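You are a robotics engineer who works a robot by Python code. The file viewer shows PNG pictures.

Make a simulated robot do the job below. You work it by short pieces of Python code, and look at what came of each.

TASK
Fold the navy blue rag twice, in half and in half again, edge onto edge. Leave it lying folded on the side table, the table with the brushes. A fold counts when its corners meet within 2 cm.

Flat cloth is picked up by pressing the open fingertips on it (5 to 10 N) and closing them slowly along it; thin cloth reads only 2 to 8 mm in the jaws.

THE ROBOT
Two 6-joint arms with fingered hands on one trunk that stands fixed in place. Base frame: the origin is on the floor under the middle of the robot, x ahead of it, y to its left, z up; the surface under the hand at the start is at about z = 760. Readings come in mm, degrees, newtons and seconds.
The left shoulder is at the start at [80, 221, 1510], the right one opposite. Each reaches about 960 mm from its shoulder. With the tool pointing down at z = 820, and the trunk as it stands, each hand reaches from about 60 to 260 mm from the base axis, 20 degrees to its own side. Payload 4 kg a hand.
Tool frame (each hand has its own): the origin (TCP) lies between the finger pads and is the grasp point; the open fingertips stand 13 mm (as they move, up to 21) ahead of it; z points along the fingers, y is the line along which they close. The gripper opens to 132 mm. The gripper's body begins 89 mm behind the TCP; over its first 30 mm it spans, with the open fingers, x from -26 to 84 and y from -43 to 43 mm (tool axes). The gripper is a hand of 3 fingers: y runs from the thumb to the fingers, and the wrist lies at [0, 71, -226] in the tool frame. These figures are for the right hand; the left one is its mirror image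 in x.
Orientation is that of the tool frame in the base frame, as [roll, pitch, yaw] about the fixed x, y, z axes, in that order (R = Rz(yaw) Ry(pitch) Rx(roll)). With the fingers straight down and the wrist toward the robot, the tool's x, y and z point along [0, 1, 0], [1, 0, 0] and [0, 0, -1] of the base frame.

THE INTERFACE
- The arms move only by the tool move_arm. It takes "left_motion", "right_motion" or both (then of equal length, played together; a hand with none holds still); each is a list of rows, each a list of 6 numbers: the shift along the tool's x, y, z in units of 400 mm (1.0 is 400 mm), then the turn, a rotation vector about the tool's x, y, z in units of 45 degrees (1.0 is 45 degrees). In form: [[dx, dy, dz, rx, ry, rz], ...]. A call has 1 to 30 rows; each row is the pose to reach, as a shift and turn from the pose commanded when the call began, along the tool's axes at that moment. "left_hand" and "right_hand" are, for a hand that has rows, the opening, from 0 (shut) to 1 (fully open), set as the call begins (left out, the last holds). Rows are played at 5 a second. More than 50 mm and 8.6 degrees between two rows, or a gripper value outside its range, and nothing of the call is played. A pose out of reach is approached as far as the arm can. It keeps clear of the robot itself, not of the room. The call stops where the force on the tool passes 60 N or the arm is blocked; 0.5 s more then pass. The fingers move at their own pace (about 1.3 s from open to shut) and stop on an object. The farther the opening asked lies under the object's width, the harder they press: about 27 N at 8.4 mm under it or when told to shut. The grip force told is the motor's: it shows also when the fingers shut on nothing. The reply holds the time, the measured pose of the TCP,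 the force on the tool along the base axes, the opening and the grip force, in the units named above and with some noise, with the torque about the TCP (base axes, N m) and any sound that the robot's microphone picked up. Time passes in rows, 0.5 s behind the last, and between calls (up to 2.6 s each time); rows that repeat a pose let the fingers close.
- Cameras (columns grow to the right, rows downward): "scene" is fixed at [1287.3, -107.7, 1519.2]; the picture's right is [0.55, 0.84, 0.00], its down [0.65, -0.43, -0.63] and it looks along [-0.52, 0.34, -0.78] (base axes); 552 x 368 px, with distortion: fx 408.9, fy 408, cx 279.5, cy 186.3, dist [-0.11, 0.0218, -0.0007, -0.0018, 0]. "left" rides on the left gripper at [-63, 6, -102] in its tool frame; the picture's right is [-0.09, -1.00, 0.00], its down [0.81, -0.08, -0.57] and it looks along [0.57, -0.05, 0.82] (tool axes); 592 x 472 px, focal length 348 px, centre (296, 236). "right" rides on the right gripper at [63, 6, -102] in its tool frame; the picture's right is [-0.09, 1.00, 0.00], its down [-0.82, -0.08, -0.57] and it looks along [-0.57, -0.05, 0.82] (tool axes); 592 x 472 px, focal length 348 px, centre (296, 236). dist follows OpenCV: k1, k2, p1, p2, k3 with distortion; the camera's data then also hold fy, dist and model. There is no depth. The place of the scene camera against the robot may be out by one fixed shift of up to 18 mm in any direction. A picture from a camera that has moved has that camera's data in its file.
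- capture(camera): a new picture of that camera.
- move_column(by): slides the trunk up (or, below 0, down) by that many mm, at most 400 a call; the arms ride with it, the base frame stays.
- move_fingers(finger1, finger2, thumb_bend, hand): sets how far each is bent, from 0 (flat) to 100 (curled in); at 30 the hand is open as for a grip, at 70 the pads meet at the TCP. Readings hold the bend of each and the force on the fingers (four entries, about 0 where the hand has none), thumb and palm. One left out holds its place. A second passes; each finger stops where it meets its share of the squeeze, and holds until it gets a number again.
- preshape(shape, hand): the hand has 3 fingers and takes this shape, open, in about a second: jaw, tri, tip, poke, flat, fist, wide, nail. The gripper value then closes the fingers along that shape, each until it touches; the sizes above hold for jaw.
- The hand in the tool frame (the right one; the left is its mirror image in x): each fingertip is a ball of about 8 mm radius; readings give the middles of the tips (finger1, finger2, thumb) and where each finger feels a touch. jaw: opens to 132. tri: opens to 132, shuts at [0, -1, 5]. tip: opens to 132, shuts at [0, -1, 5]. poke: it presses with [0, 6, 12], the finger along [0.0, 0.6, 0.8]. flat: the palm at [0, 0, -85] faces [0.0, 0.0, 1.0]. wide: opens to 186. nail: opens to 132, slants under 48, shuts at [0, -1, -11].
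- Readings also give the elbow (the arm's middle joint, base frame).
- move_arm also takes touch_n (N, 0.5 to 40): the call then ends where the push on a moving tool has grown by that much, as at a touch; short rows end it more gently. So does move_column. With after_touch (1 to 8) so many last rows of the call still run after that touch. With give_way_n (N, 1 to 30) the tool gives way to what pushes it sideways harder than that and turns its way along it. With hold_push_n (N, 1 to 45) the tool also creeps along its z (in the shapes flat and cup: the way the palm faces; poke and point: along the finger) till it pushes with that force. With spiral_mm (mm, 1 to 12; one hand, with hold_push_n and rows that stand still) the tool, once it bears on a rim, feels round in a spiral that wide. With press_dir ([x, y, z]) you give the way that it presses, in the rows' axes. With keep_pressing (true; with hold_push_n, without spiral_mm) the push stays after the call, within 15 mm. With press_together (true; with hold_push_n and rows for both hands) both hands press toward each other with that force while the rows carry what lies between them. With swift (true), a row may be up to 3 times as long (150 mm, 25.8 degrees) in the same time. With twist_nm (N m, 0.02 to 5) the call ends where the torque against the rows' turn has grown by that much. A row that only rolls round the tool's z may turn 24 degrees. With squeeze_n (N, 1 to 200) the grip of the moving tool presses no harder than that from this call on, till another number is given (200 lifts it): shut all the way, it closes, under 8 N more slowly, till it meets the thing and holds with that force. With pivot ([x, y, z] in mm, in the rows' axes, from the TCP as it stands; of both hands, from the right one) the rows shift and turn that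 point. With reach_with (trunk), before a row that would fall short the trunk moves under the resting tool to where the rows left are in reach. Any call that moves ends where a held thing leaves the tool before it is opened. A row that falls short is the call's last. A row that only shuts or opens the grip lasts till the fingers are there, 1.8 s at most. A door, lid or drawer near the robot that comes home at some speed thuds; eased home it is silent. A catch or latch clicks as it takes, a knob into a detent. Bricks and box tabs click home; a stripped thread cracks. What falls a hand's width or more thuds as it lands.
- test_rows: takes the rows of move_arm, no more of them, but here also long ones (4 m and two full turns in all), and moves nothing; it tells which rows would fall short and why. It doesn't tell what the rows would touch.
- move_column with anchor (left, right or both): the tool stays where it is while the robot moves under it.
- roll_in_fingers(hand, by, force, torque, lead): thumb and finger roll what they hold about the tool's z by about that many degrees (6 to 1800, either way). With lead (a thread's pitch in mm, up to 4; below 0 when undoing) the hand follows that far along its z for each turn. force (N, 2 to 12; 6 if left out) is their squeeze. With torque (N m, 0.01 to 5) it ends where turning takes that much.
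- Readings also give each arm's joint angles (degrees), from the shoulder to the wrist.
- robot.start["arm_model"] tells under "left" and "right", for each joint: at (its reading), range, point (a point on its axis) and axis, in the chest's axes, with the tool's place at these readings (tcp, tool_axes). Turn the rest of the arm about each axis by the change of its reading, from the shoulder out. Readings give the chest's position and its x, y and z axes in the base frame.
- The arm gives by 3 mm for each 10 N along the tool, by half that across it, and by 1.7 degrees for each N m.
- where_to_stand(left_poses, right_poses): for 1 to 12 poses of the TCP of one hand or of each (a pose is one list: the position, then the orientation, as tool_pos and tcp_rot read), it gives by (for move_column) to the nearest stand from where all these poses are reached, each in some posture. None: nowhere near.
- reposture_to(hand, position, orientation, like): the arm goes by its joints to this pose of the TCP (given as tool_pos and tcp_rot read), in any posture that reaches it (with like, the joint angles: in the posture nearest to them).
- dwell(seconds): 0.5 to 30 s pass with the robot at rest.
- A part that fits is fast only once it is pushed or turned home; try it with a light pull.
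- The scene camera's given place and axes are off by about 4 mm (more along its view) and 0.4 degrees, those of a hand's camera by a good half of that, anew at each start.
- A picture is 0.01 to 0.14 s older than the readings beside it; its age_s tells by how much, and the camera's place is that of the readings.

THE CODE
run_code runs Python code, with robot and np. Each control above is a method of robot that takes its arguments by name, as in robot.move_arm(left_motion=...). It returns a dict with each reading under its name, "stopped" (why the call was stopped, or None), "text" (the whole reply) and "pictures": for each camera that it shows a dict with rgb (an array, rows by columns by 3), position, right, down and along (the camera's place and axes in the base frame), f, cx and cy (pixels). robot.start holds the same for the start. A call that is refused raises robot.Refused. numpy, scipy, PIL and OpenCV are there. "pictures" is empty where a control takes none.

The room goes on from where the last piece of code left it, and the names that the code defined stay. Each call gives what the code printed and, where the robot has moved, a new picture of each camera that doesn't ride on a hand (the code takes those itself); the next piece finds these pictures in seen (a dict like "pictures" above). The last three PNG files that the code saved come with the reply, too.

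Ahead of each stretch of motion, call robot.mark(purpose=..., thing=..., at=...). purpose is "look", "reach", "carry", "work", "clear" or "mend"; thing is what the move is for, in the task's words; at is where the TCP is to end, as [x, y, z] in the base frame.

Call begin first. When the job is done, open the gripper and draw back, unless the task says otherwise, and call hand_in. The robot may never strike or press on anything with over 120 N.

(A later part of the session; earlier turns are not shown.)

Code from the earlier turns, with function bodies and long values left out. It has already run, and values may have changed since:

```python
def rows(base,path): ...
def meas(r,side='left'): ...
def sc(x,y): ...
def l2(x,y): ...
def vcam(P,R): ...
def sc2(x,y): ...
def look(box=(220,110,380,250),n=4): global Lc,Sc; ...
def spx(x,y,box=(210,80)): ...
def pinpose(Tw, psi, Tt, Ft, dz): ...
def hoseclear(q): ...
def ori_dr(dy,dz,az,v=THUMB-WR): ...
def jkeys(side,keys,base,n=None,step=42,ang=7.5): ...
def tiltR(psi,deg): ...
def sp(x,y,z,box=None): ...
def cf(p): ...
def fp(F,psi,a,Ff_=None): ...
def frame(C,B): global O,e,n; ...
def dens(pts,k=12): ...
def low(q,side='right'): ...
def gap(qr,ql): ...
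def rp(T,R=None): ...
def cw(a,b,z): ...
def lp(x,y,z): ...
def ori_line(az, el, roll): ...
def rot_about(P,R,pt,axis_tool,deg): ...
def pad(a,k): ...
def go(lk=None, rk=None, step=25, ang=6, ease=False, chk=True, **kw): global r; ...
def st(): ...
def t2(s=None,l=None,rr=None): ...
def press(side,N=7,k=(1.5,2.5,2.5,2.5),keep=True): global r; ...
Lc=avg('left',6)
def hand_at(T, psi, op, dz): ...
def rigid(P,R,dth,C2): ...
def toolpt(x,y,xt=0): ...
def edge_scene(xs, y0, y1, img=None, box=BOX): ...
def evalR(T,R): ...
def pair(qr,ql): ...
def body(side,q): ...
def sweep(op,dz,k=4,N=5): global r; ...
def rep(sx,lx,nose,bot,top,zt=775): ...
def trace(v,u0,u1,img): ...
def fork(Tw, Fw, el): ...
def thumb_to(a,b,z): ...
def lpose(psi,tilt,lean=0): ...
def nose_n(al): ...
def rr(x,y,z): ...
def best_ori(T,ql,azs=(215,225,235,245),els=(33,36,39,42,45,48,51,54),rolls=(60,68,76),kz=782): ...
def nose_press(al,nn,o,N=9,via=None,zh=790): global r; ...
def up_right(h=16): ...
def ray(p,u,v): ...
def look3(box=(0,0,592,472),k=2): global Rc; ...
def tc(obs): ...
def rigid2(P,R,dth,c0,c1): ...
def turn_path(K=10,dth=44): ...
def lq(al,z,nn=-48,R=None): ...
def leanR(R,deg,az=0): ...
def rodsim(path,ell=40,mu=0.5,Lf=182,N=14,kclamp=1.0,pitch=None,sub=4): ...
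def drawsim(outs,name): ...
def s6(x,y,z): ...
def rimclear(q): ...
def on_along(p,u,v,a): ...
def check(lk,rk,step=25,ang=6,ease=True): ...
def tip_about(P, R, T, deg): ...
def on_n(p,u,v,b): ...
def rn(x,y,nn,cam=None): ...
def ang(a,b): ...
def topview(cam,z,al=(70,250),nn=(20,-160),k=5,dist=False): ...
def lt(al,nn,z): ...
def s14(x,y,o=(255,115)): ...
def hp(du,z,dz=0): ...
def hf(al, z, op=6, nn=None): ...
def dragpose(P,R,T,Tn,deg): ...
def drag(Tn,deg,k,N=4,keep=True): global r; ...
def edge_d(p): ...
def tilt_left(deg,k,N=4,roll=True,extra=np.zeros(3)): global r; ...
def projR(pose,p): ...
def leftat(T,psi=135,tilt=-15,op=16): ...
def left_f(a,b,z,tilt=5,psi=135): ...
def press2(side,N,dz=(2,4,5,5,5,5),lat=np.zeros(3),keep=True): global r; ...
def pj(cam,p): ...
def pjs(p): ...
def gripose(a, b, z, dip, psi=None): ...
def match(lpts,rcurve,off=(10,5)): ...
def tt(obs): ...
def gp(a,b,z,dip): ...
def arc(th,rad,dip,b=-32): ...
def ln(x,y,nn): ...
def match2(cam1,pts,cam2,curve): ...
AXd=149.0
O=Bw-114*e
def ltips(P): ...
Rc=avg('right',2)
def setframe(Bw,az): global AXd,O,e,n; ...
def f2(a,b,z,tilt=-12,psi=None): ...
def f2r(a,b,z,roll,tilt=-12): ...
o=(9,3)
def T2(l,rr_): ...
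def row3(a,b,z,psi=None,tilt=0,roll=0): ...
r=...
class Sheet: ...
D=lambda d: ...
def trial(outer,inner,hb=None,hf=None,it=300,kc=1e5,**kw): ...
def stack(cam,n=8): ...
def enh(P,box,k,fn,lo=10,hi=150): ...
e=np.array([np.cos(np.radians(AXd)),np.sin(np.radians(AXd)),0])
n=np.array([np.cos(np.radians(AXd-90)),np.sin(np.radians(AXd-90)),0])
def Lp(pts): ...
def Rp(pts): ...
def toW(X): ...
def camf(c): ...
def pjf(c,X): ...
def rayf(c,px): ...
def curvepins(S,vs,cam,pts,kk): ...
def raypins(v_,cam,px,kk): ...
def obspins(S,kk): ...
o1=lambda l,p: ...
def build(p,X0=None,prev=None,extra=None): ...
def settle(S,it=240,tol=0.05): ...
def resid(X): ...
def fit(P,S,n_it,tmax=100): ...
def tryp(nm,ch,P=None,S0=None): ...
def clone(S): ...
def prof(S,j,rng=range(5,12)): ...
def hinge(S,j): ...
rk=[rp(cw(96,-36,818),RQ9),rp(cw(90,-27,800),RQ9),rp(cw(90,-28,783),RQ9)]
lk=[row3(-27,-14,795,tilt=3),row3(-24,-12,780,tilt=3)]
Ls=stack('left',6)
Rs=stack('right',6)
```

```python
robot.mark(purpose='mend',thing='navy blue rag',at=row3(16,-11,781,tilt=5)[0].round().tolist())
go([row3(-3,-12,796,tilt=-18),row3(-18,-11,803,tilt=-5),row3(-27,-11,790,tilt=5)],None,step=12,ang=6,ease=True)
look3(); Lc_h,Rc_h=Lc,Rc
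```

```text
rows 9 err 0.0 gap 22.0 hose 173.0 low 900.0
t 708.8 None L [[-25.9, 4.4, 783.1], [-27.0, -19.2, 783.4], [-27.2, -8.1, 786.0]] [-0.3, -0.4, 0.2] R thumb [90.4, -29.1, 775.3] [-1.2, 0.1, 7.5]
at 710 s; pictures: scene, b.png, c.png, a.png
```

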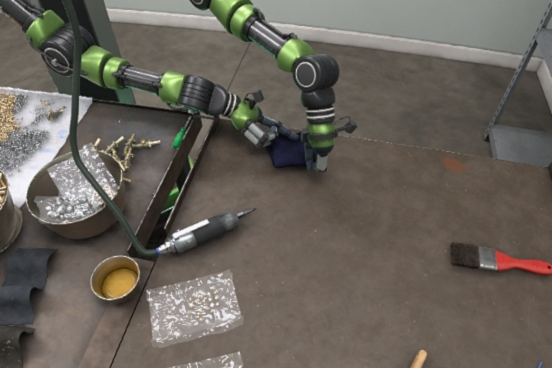

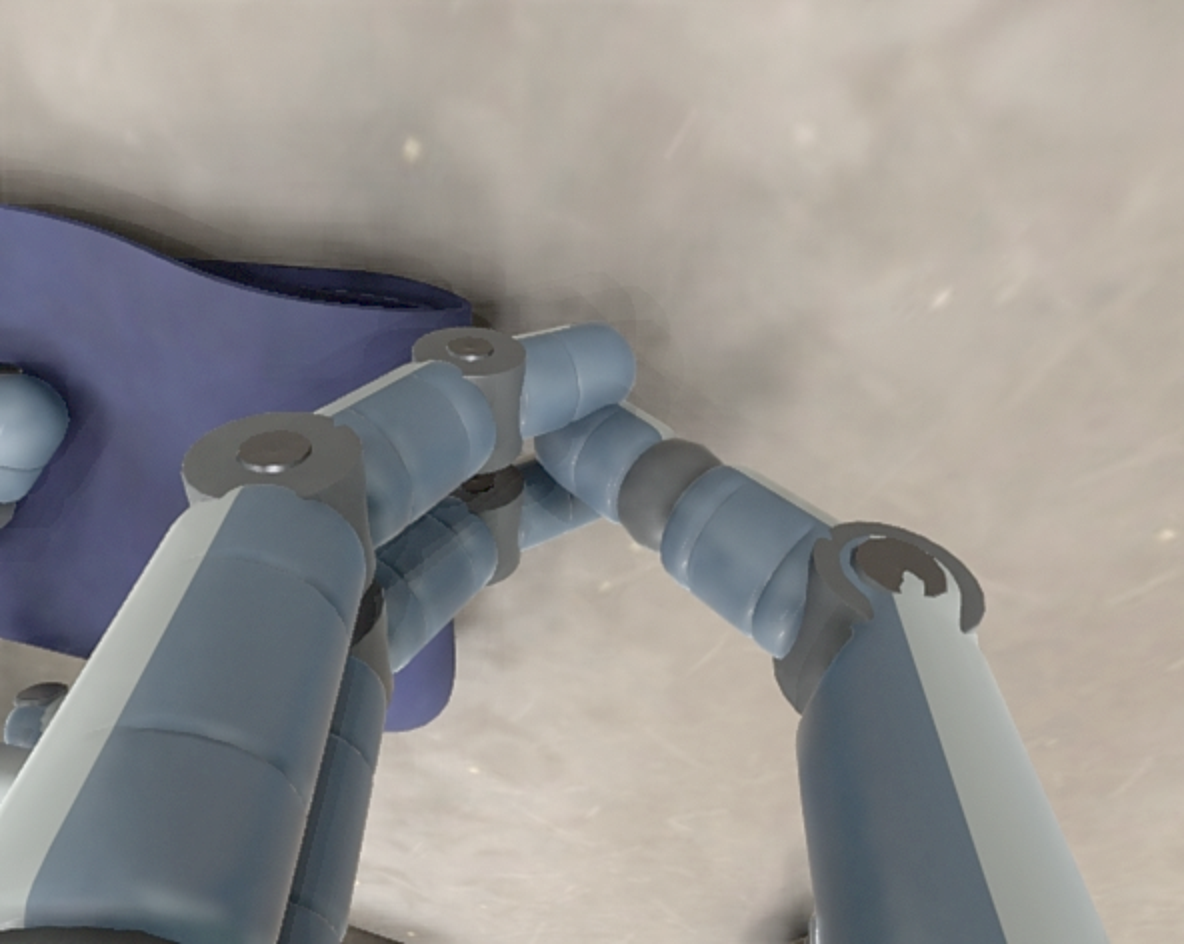

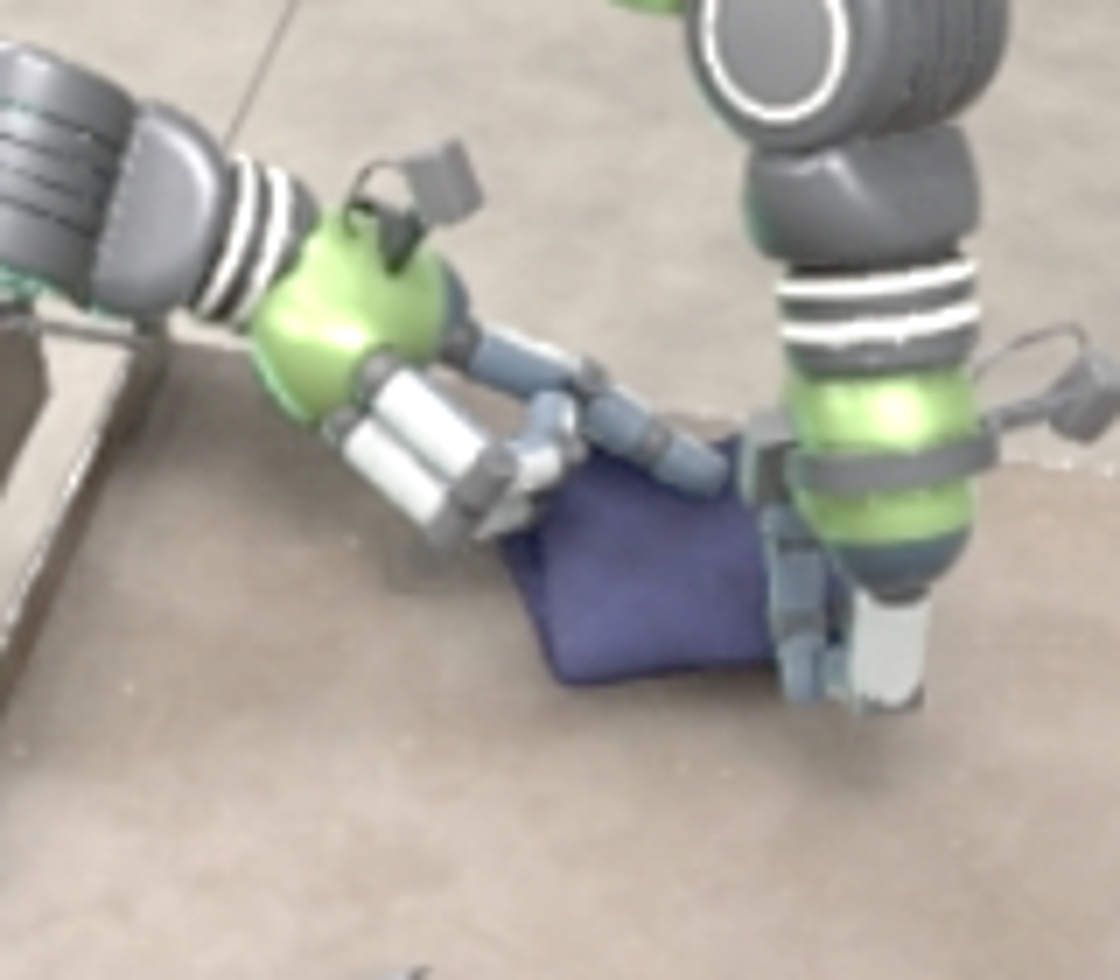

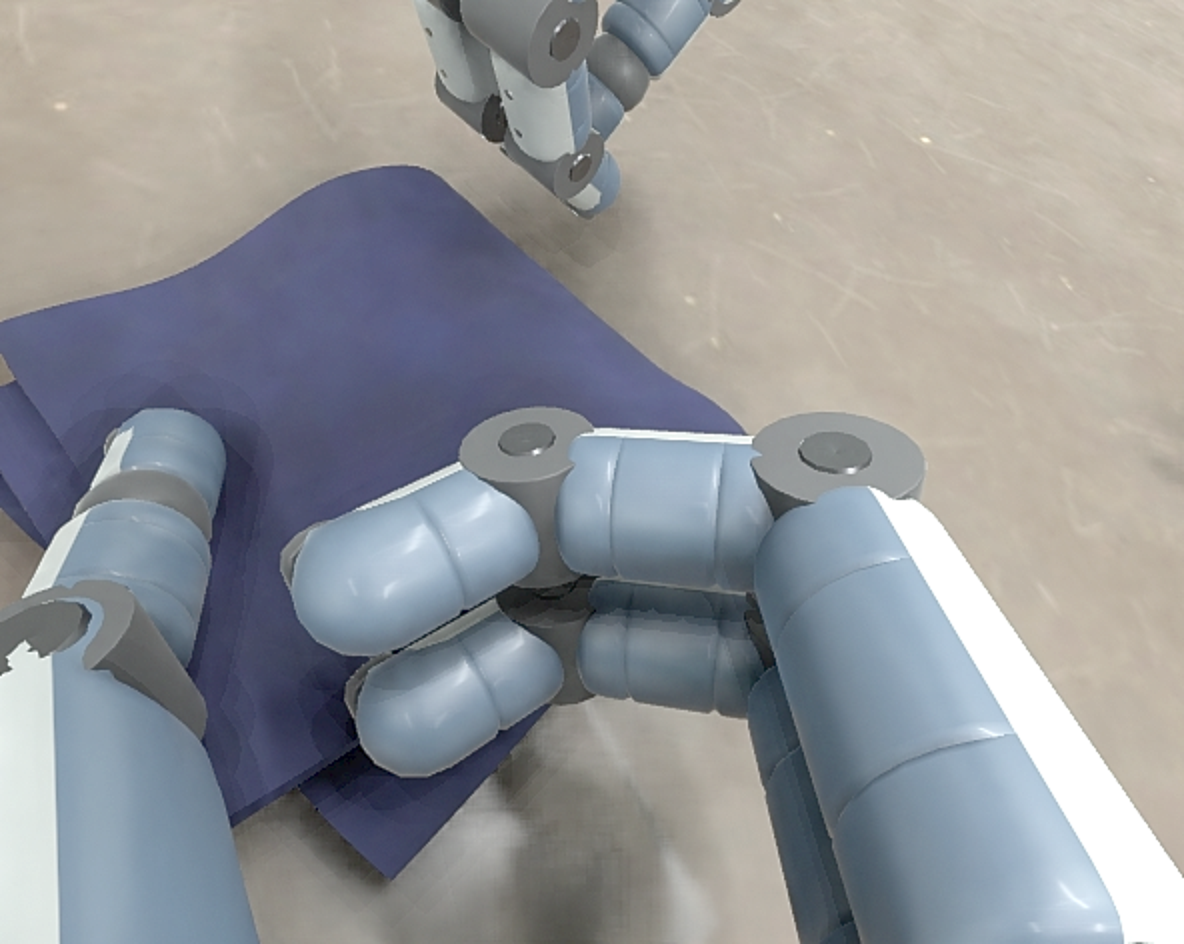

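```python
Ls=stack('left',6); enh(Ls,(70,110,260,185),6,'b.png',10,170)
print('tip',T2((468,305),(438,175)),T2((468,305),(455,190)))
match([(2,206),(60,217),(120,237),(180,261),(240,286),(300,301),(360,309),(420,311),(450,309)],[(0,322),(60,306),(130,289),(190,268),(240,237),(290,202),(340,176),(390,165),(420,168),(440,177)],off=o)
print([lp(x,y,763).tolist() for x,y in ((200,260),(280,265),(350,269),(400,277),(440,288),(465,299))])
```

```text
tip ([-2.3, 7.8, 775.2], [2.2, 2.2]) ([-3.1, 5.1, 772.1], [0.1, 0.1])
(2, 206) [ 77.5  13.4 774.5] 1.7
(60, 217) [ 67.5  12.7 774.5] 0.9
(120, 237) [ 55.2  11.7 777.5] 0.4
(180, 261) [ 42.   10.8 782.5] 0.8
(240, 286) [ 30.7   9.1 785.5] 1.4
(300, 301) [ 20.8   8.  786. ] 1.3
(360, 309) [ 12.    6.8 783.5] 1.5
(420, 311) [  3.4   5.8 779. ] 0.6
(450, 309) [ -1.1   5.7 776.5] 9.0
[[51.5, 3.5, 763.0], [35.5, 4.5, 763.0], [21.8, 5.5, 763.0], [12.1, 5.1, 763.0], [4.5, 3.9, 763.0], [-0.4, 2.3, 763.0]]
at 713 s; pictures: b.png
```

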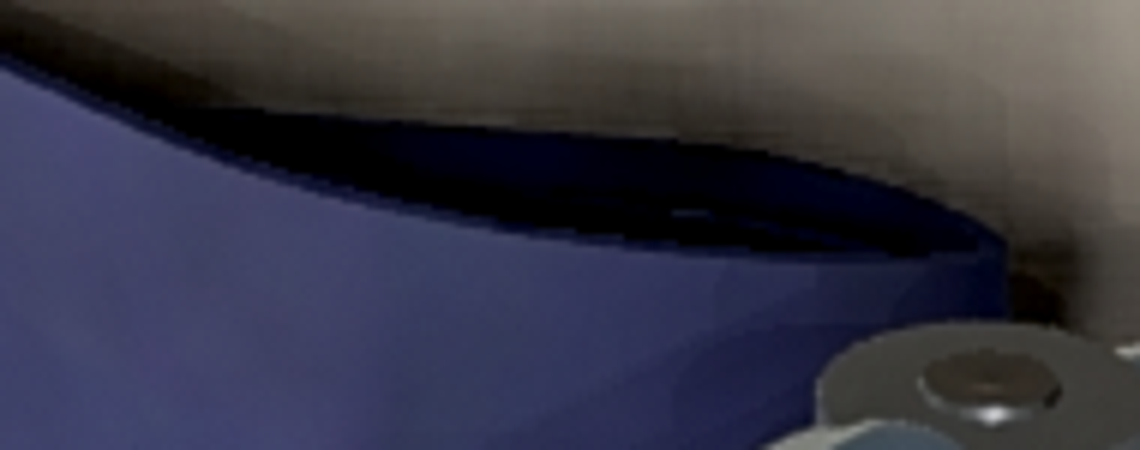

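```python
FH=np.array([0.1,41.,11.])
def fh(a,b,z,tilt=-3):
    R=tiltR(AXd,tilt); return (cw(a,b,z)-R@FH,R)
lk=[fh(-24,-9,785,0),fh(-22,-9,779,-3)]
_=check(lk,None,step=10)
```

```text
[-33.0, -8.0, 789.0] [91.0, -29.0, 776.0] 4.4 0.0 (64, 'fing') low 901 rim 64 hose 171 kn 794
[-45.0, -8.0, 792.0] [91.0, -29.0, 776.0] 9.0 0.0 (65, 'fing') low 901 rim 64 hose 171 kn 794
[-56.0, -8.0, 794.0] [91.0, -29.0, 776.0] 12.6 0.0 (67, 'fing') low 901 rim 64 hose 171 kn 794
[-62.0, -9.0, 796.0] [91.0, -29.0, 776.0] 13.6 0.0 (69, 'fing') low 901 rim 64 hose 171 kn 794
[-65.0, -9.0, 796.0] [91.0, -29.0, 776.0] 12.5 0.0 (71, 'fing') low 901 rim 64 hose 171 kn 794
[-64.0, -9.0, 795.0] [91.0, -29.0, 776.0] 8.2 0.0 (73, 'fing') low 901 rim 64 hose 171 kn 794
[-62.0, -9.0, 792.0] [91.0, -29.0, 776.0] 3.5 0.0 (74, 'fing') low 901 rim 64 hose 171 kn 794
at 713 s; pictures: none, as the robot has not moved
```

```python
FH=np.array([0.1,48.,12.])
def fh(a,b,z,tilt=-9):
    R=tiltR(AXd,tilt); return (cw(a,b,z)-R@FH,R)
lk=[row3(-40,-9,795,tilt=-4),fh(-22,-9,783,-9),fh(-20,-9,777,-9)]
_=check(lk,None,step=10)
_=check(lk+[fh(-12,-9,774),fh(-2,-9,781),fh(10,-9,785),fh(17,-9,782),fh(16,-9,775)],None,step=25)
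```

```text
[-29.0, -8.0, 789.0] [91.0, -29.0, 776.0] 0.0 0.0 (64, 'fing') low 901 rim 64 hose 171 kn 794
[-34.0, -8.0, 794.0] [91.0, -29.0, 776.0] 0.0 0.0 (65, 'fing') low 901 rim 64 hose 171 kn 794
[-40.0, -9.0, 798.0] [91.0, -29.0, 776.0] 0.0 0.0 (63, 'cam') low 901 rim 64 hose 171 kn 794
[-50.0, -9.0, 800.0] [91.0, -29.0, 776.0] 0.0 0.0 (64, 'cam') low 901 rim 64 hose 171 kn 794
[-60.0, -9.0, 802.0] [91.0, -29.0, 776.0] 0.0 0.0 (65, 'cam') low 901 rim 64 hose 171 kn 794
[-67.0, -9.0, 802.0] [91.0, -29.0, 776.0] 0.0 0.0 (65, 'cam') low 901 rim 64 hose 171 kn 794
[-67.0, -9.0, 800.0] [91.0, -29.0, 776.0] 0.0 0.0 (62, 'cam') low 901 rim 64 hose 171 kn 794
[-66.0, -9.0, 796.0] [91.0, -29.0, 776.0] 0.0 0.0 (60, 'cam') low 901 rim 64 hose 171 kn 794
[-28.0, -8.0, 789.0] [91.0, -29.0, 776.0] 0.0 0.0 (64, 'fing') low 901 rim 64 hose 171 kn 794
[-32.0, -8.0, 794.0] [91.0, -29.0, 776.0] 0.0 0.0 (64, 'fing') low 901 rim 64 hose 171 kn 794
[-41.0, -9.0, 798.0] [91.0, -29.0, 776.0] 0.0 0.0 (63, 'cam') low 901 rim 64 hose 171 kn 794
[-64.0, -9.0, 802.0] [91.0, -29.0, 776.0] 0.0 0.0 (65, 'cam') low 901 rim 64 hose 171 kn 794
[-59.0, -9.0, 794.0] [91.0, -29.0, 776.0] 0.0 0.0 (55, 'cam') low 901 rim 64 hose 171 kn 794
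[-42.0, -9.0, 803.0] [91.0, -29.0, 776.0] 0.0 0.0 (58, 'cam') low 901 rim 64 hose 171 kn 794
[-28.0, -9.0, 801.0] [91.0, -29.0, 776.0] 0.0 0.0 (57, 'cam') low 901 rim 64 hose 171 kn 794
[-30.0, -9.0, 794.0] [91.0, -29.0, 776.0] 0.0 0.0 (53, 'cam') low 901 rim 64 hose 171 kn 794
at 713 s; pictures: none, as the robot has not moved
```

```python
go([row3(-40,-9,793,tilt=-4),fh(-22,-9,785,-9)],None,step=14,ease=True)
go([fh(-21,-9,780,-9),fh(-19,-9,775,-9)],None,step=2.5,left_hand=0.6)
print(r['left_fingertips']); look3()
```

```text
rows 6 err 0.0 gap 63.0 hose 173.0 low 899.0
t 717.1 None L [[-67.4, -0.2, 800.9], [-68.4, -23.8, 801.4], [-67.9, -12.7, 804.0]] [-0.4, -0.8, -1.2] R thumb [90.5, -29.0, 775.3] [-0.8, -0.5, 7.3]
rows 5 err 0.0 gap 59.0 hose 172.0 low 899.0
t 718.6 None L [[-18.9, 3.3, 782.1], [-18.8, -21.5, 780.7], [-111.9, -9.0, 798.3]] [0.4, -0.2, 0.0] R thumb [90.5, -29.0, 775.3] [-0.1, -0.3, 7.5]
[[-12.5, 46.7, 4.8], [12.3, 46.9, 6.2], [-0.5, -47.7, 4.0]]
at 719 s; pictures: scene, b.png, c.png, a.png
```

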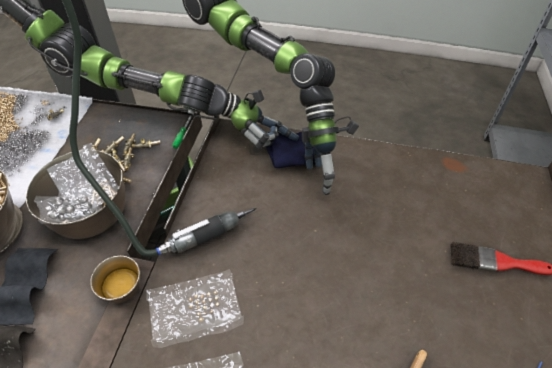

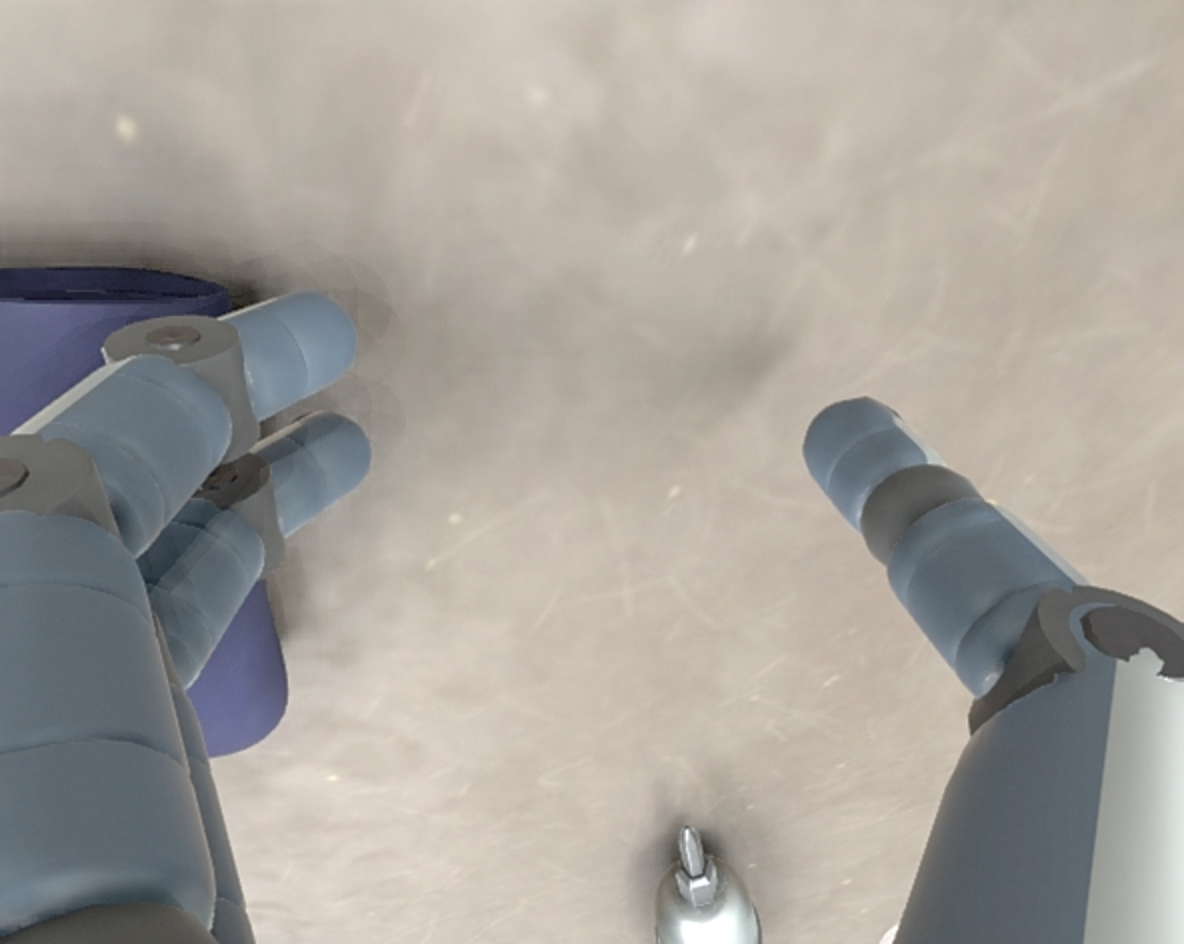

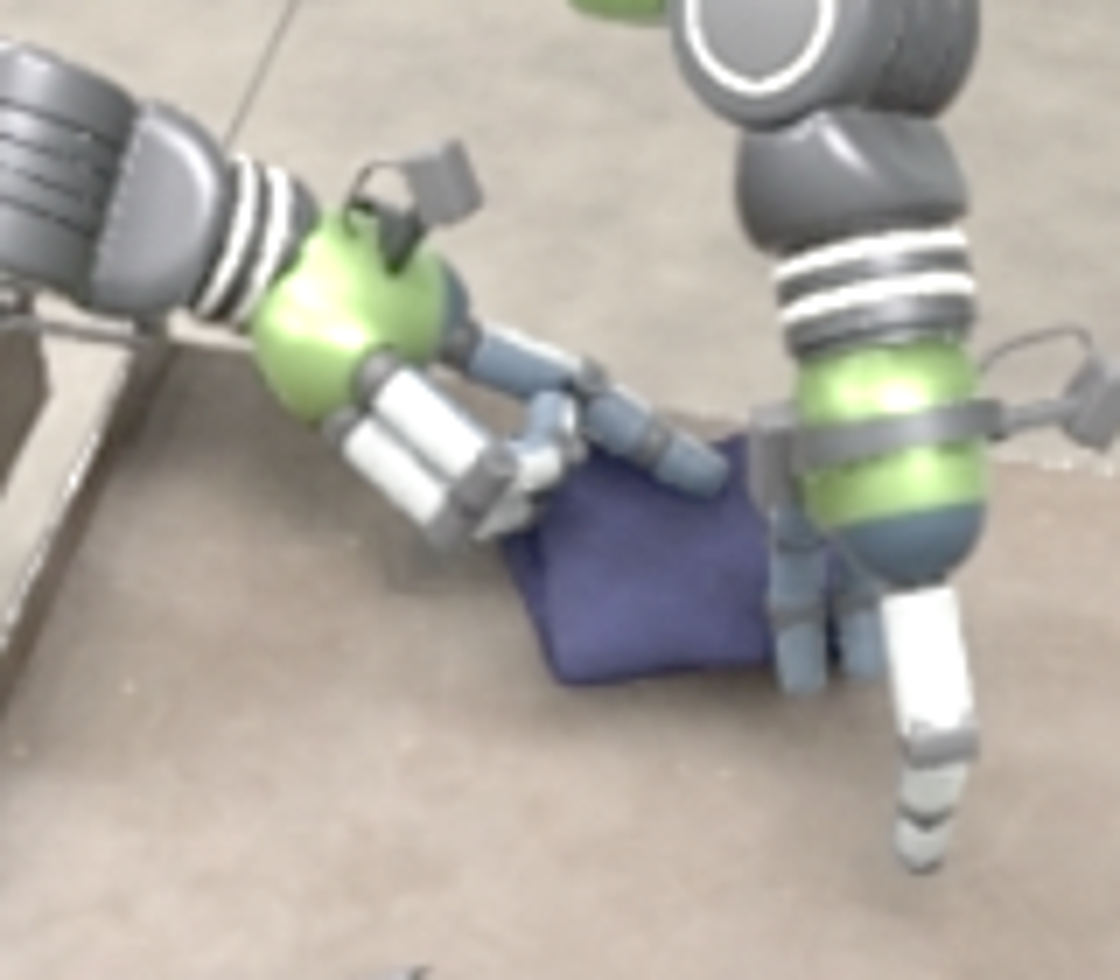

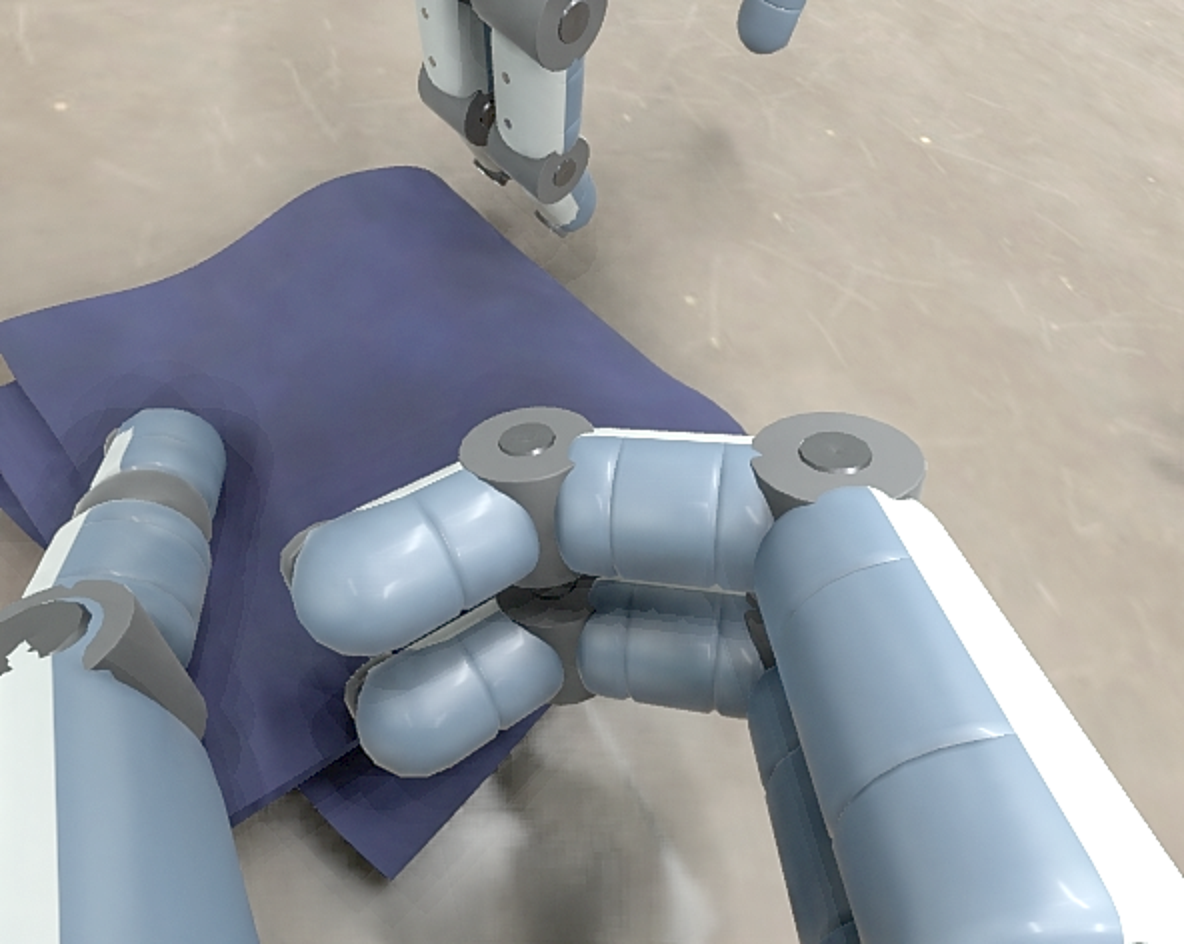

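```python
def ray(c,px):
    d=np.array(c['along'])+np.array(c['right'])*(px[0]/2-.5-c['cx'])/c['f']+np.array(c['down'])*(px[1]/2-.5-c['cy'])/c['f']; return np.array(c['position']),d/np.linalg.norm(d)
def onn(c,px,nv):
    p,d=ray(c,px); t=(nv-(p-O)@n)/(d@n); return cf(p+t*d)
print('joint',onn(Lc,(175,337),3.3+10),'big',onn(Lc,(5,475),3.3+11),'ball',onn(Lc,(317,335),3.3))
print('R joint',onn(Rc,(564+o[0],174+o[1]),-21.5-10),'R big',onn(Rc,(572+o[0],20+o[1]),-21.5-11))
print('stereo',T2((228,297),(447,184)))
```

```text
joint [ -7.9  13.3 806.4] big [ -3.5  14.3 837.2] ball [-19.9   3.3 783.3]
R joint [  0.2 -31.5 803. ] R big [  8.2 -32.5 836.6]
Traceback (most recent call last):
  File "code510", line 7, in <module>
    print('stereo',T2((228,297),(447,184)))
                   ~~^^^^^^^^^^^^^^^^^^^^^
  File "code462", line 4, in T2
    def T2(l,rr_): return tt([(Lc,l),(Rc,(rr_[0]+o[0],rr_[1]+o[1]))])
                          ~~^^^^^^^^^^^^^^^^^^^^^^^^^^^^^^^^^^^^^^^^^
  File "code391", line 2, in tt
    X,res=tri([(c,*l2(*p)) for c,p in obs]); return cf(X).tolist(),res
          ~~~^^^^^^^^^^^^^^^^^^^^^^^^^^^^^^
  File "code3", line 7, in tri
    o,d=ray(p,u,v); M=np.eye(3)-np.outer(d,d); A+=M; b+=M@o; rs.append((o,M))
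        ~~~^^^^^^^
TypeError: ray() takes 2 positional arguments but 3 were given
at 719 s; pictures: none, as the robot has not moved
```

```python
import linecache,ast
ray2=ray
found=[]
for key in list(linecache.cache):
    if key.startswith('code'):
        src=''.join(linecache.getlines(key))
        try: tr=ast.parse(src)
        except SyntaxError: continue
        for nd in tr.body:
            if isinstance(nd,ast.FunctionDef) and nd.name=='ray': found.append((int(key[4:]),ast.get_source_segment(src,nd)))
found.sort()
for a_,b_ in found: print(a_,b_)
exec([b_ for a_,b_ in found if a_<510][-1])
def onn(c,px,nv):
    p,d=ray2(c,px); t=(nv-(p-O)@n)/(d@n); return cf(p+t*d)
print(T2((228,297),(447,184)))
```

```text
2 def ray(p,u,v):
    fx=p['f']; fy=p.get('fy',fx)
    if 'dist' in p:
        K=np.array([[fx,0,p['cx']],[0,fy,p['cy']],[0,0,1.]])
        x,y=cv2.undistortPoints(np.array([[[u,v]]],float),K,np.array(p['dist']))[0,0]
    else: x,y=(u-p['cx'])/fx,(v-p['cy'])/fy
    d=x*np.array(p['right'])+y*np.array(p['down'])+np.array(p['along'])
    return np.array(p['position']),d/np.linalg.norm(d)
187 def ray(c,u,v): d=np.array(c['along'])+np.array(c['right'])*(u-c['cx'])/c['f']+np.array(c['down'])*(v-c['cy'])/c['f']; return np.array(c['position']),d
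196 def ray(p,u,v):
    fx=p['f']; fy=p.get('fy',fx)
    if 'dist' in p:
        K=np.array([[fx,0,p['cx']],[0,fy,p['cy']],[0,0,1.]])
        x,y=cv2.undistortPoints(np.array([[[u,v]]],float),K,np.array(p['dist']))[0,0]
    else: x,y=(u-p['cx'])/fx,(v-p['cy'])/fy
    d=x*np.array(p['right'])+y*np.array(p['down'])+np.array(p['along'])
    return np.array(p['position']),d/np.linalg.norm(d)
510 def ray(c,px):
    d=np.array(c['along'])+np.array(c['right'])*(px[0]/2-.5-c['cx'])/c['f']+np.array(c['down'])*(px[1]/2-.5-c['cy'])/c['f']; return np.array(c['position']),d/np.linalg.norm(d)
([-3.3, 6.3, 773.0], [1.6, 1.6])
at 719 s; pictures: none, as the robot has not moved
```

```python
FH=np.array([0.1,46.8,5.5])
go([fh(-16,-10,774),fh(-9,-10,774),fh(0,-10,779),fh(11,-10,783)],None,step=4)
look3()
```

```text
rows 10 err 0.0 gap 50.0 hose 172.0 low 899.0
t 721.0 None L [[10.8, 3.3, 783.4], [11.3, -21.0, 783.4], [-82.4, -8.2, 798.8]] [0.4, 0.5, 0.3] R thumb [90.6, -29.1, 775.3] [-1.1, -0.7, 7.0]
at 721 s; pictures: scene, b.png, c.png, a.png
```

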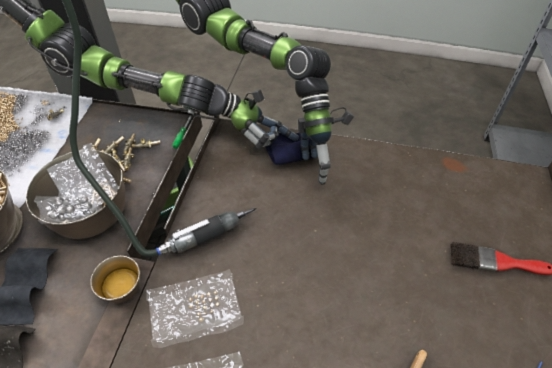

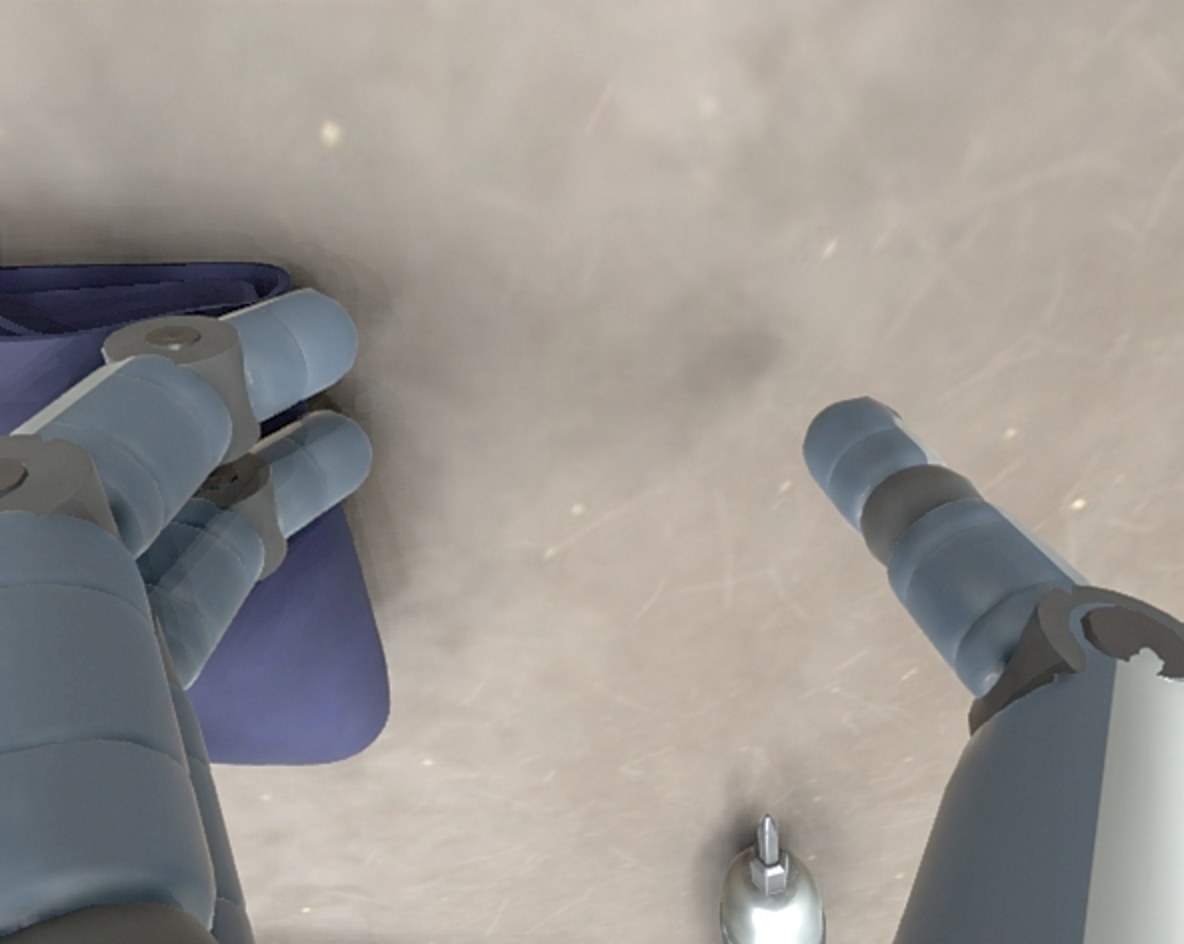

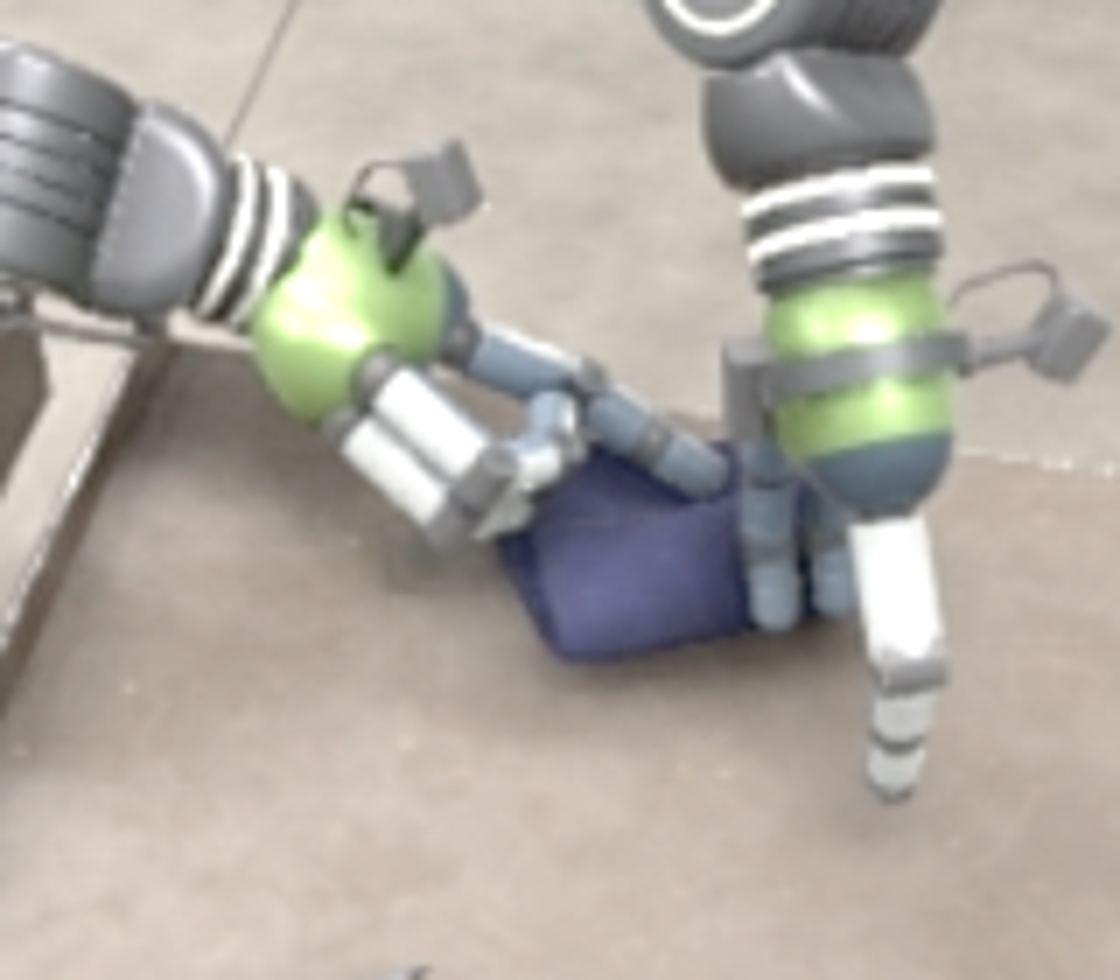

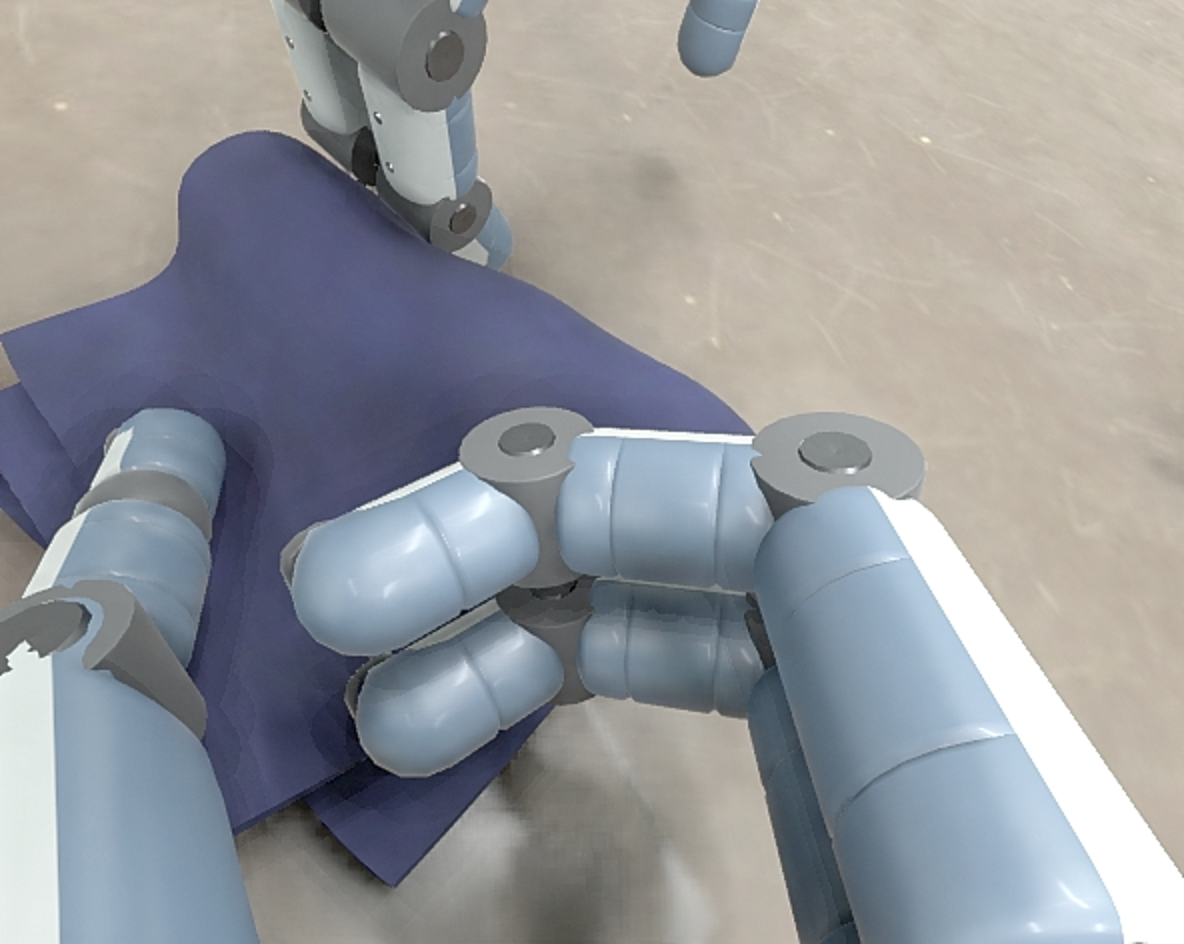

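```python
Ls=stack('left',6); enh(Ls,(0,115,190,200),6,'b.png',10,170)
print('base',[lp(x,y,763).tolist() for x,y in ((2,267),(100,264),(200,262),(260,263),(280,268))])
print('tip',[onn(Lc,(290,281),v_).tolist() for v_ in (4,6,8)])
print('nose',[lp(x,y,z).tolist() for x,y,z in ((305,405,772),(343,508,772),(365,575,775),(385,660,780),(388,710,782))])
print('bulge',[onn(Rc,(x+o[0],y+o[1]),11).tolist() for x,y in ((130,288),(170,262),(178,220),(185,172),(220,140),(260,131),(300,141))])
```

```text
base [[64.5, 3.3, 763.0], [49.0, 4.6, 763.0], [32.7, 5.7, 763.0], [22.6, 6.0, 763.0], [19.4, 5.2, 763.0]]
tip [[17.3, 4.0, 766.1], [16.0, 6.0, 771.4], [14.8, 8.0, 776.7]]
nose [[16.6, -18.3, 772.0], [12.2, -43.5, 772.0], [8.8, -60.4, 775.0], [5.6, -83.5, 780.0], [5.9, -99.9, 782.0]]
bulge [[77.8, 11.0, 777.4], [68.7, 11.0, 779.7], [64.5, 11.0, 788.5], [60.3, 11.0, 798.1], [52.2, 11.0, 802.1], [44.0, 11.0, 801.2], [35.8, 11.0, 796.2]]
at 721 s; pictures: b.png
```

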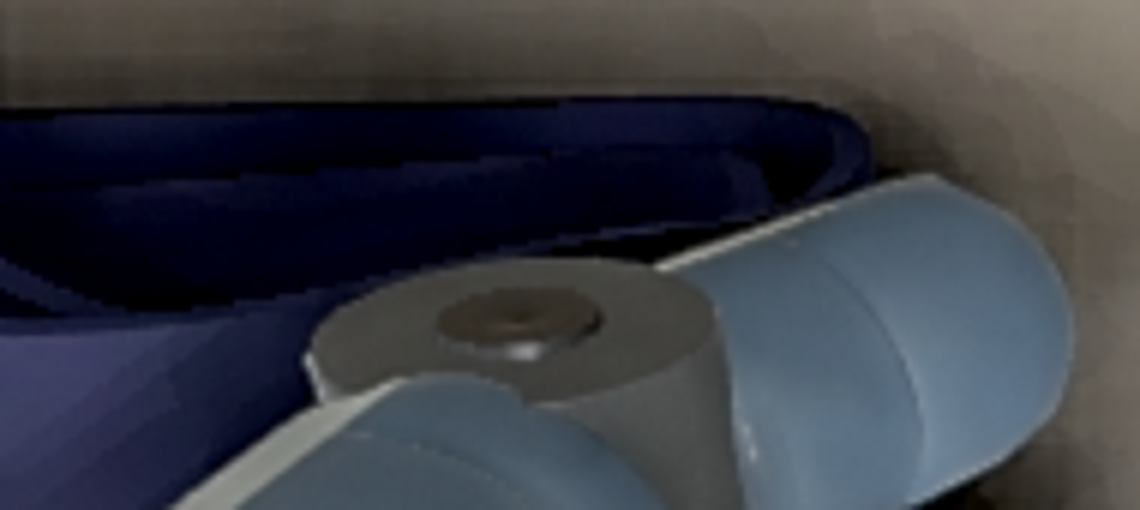

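```python
robot.mark(purpose='work',thing='navy blue rag',at=fh(10,-10,773,-22)[0].round().tolist())
go([fh(11,-10,781,-16),fh(10,-10,777,-22)],None,step=4,ang=4)
press2('left',7,dz=(2,4,5,5,5,5))
look3()
```

```text
rows 4 err 0.0 gap 45.0 hose 172.0 low 899.0
t 722.4 None L [[11.3, 0.7, 776.5], [11.9, -24.2, 774.8], [-76.0, -11.2, 812.7]] [1.0, -0.4, 1.3] R thumb [90.5, -29.2, 775.3] [-0.6, -1.6, 7.8]
t 723.9 None L [[11.2, 1.0, 769.4], [10.6, -23.3, 768.5], [-76.1, -10.9, 805.4]] [-0.1, -0.2, 4.4] R thumb [90.8, -29.3, 775.4] [0.7, -0.4, 6.7]
at 724 s; pictures: scene, b.png, c.png, a.png
```

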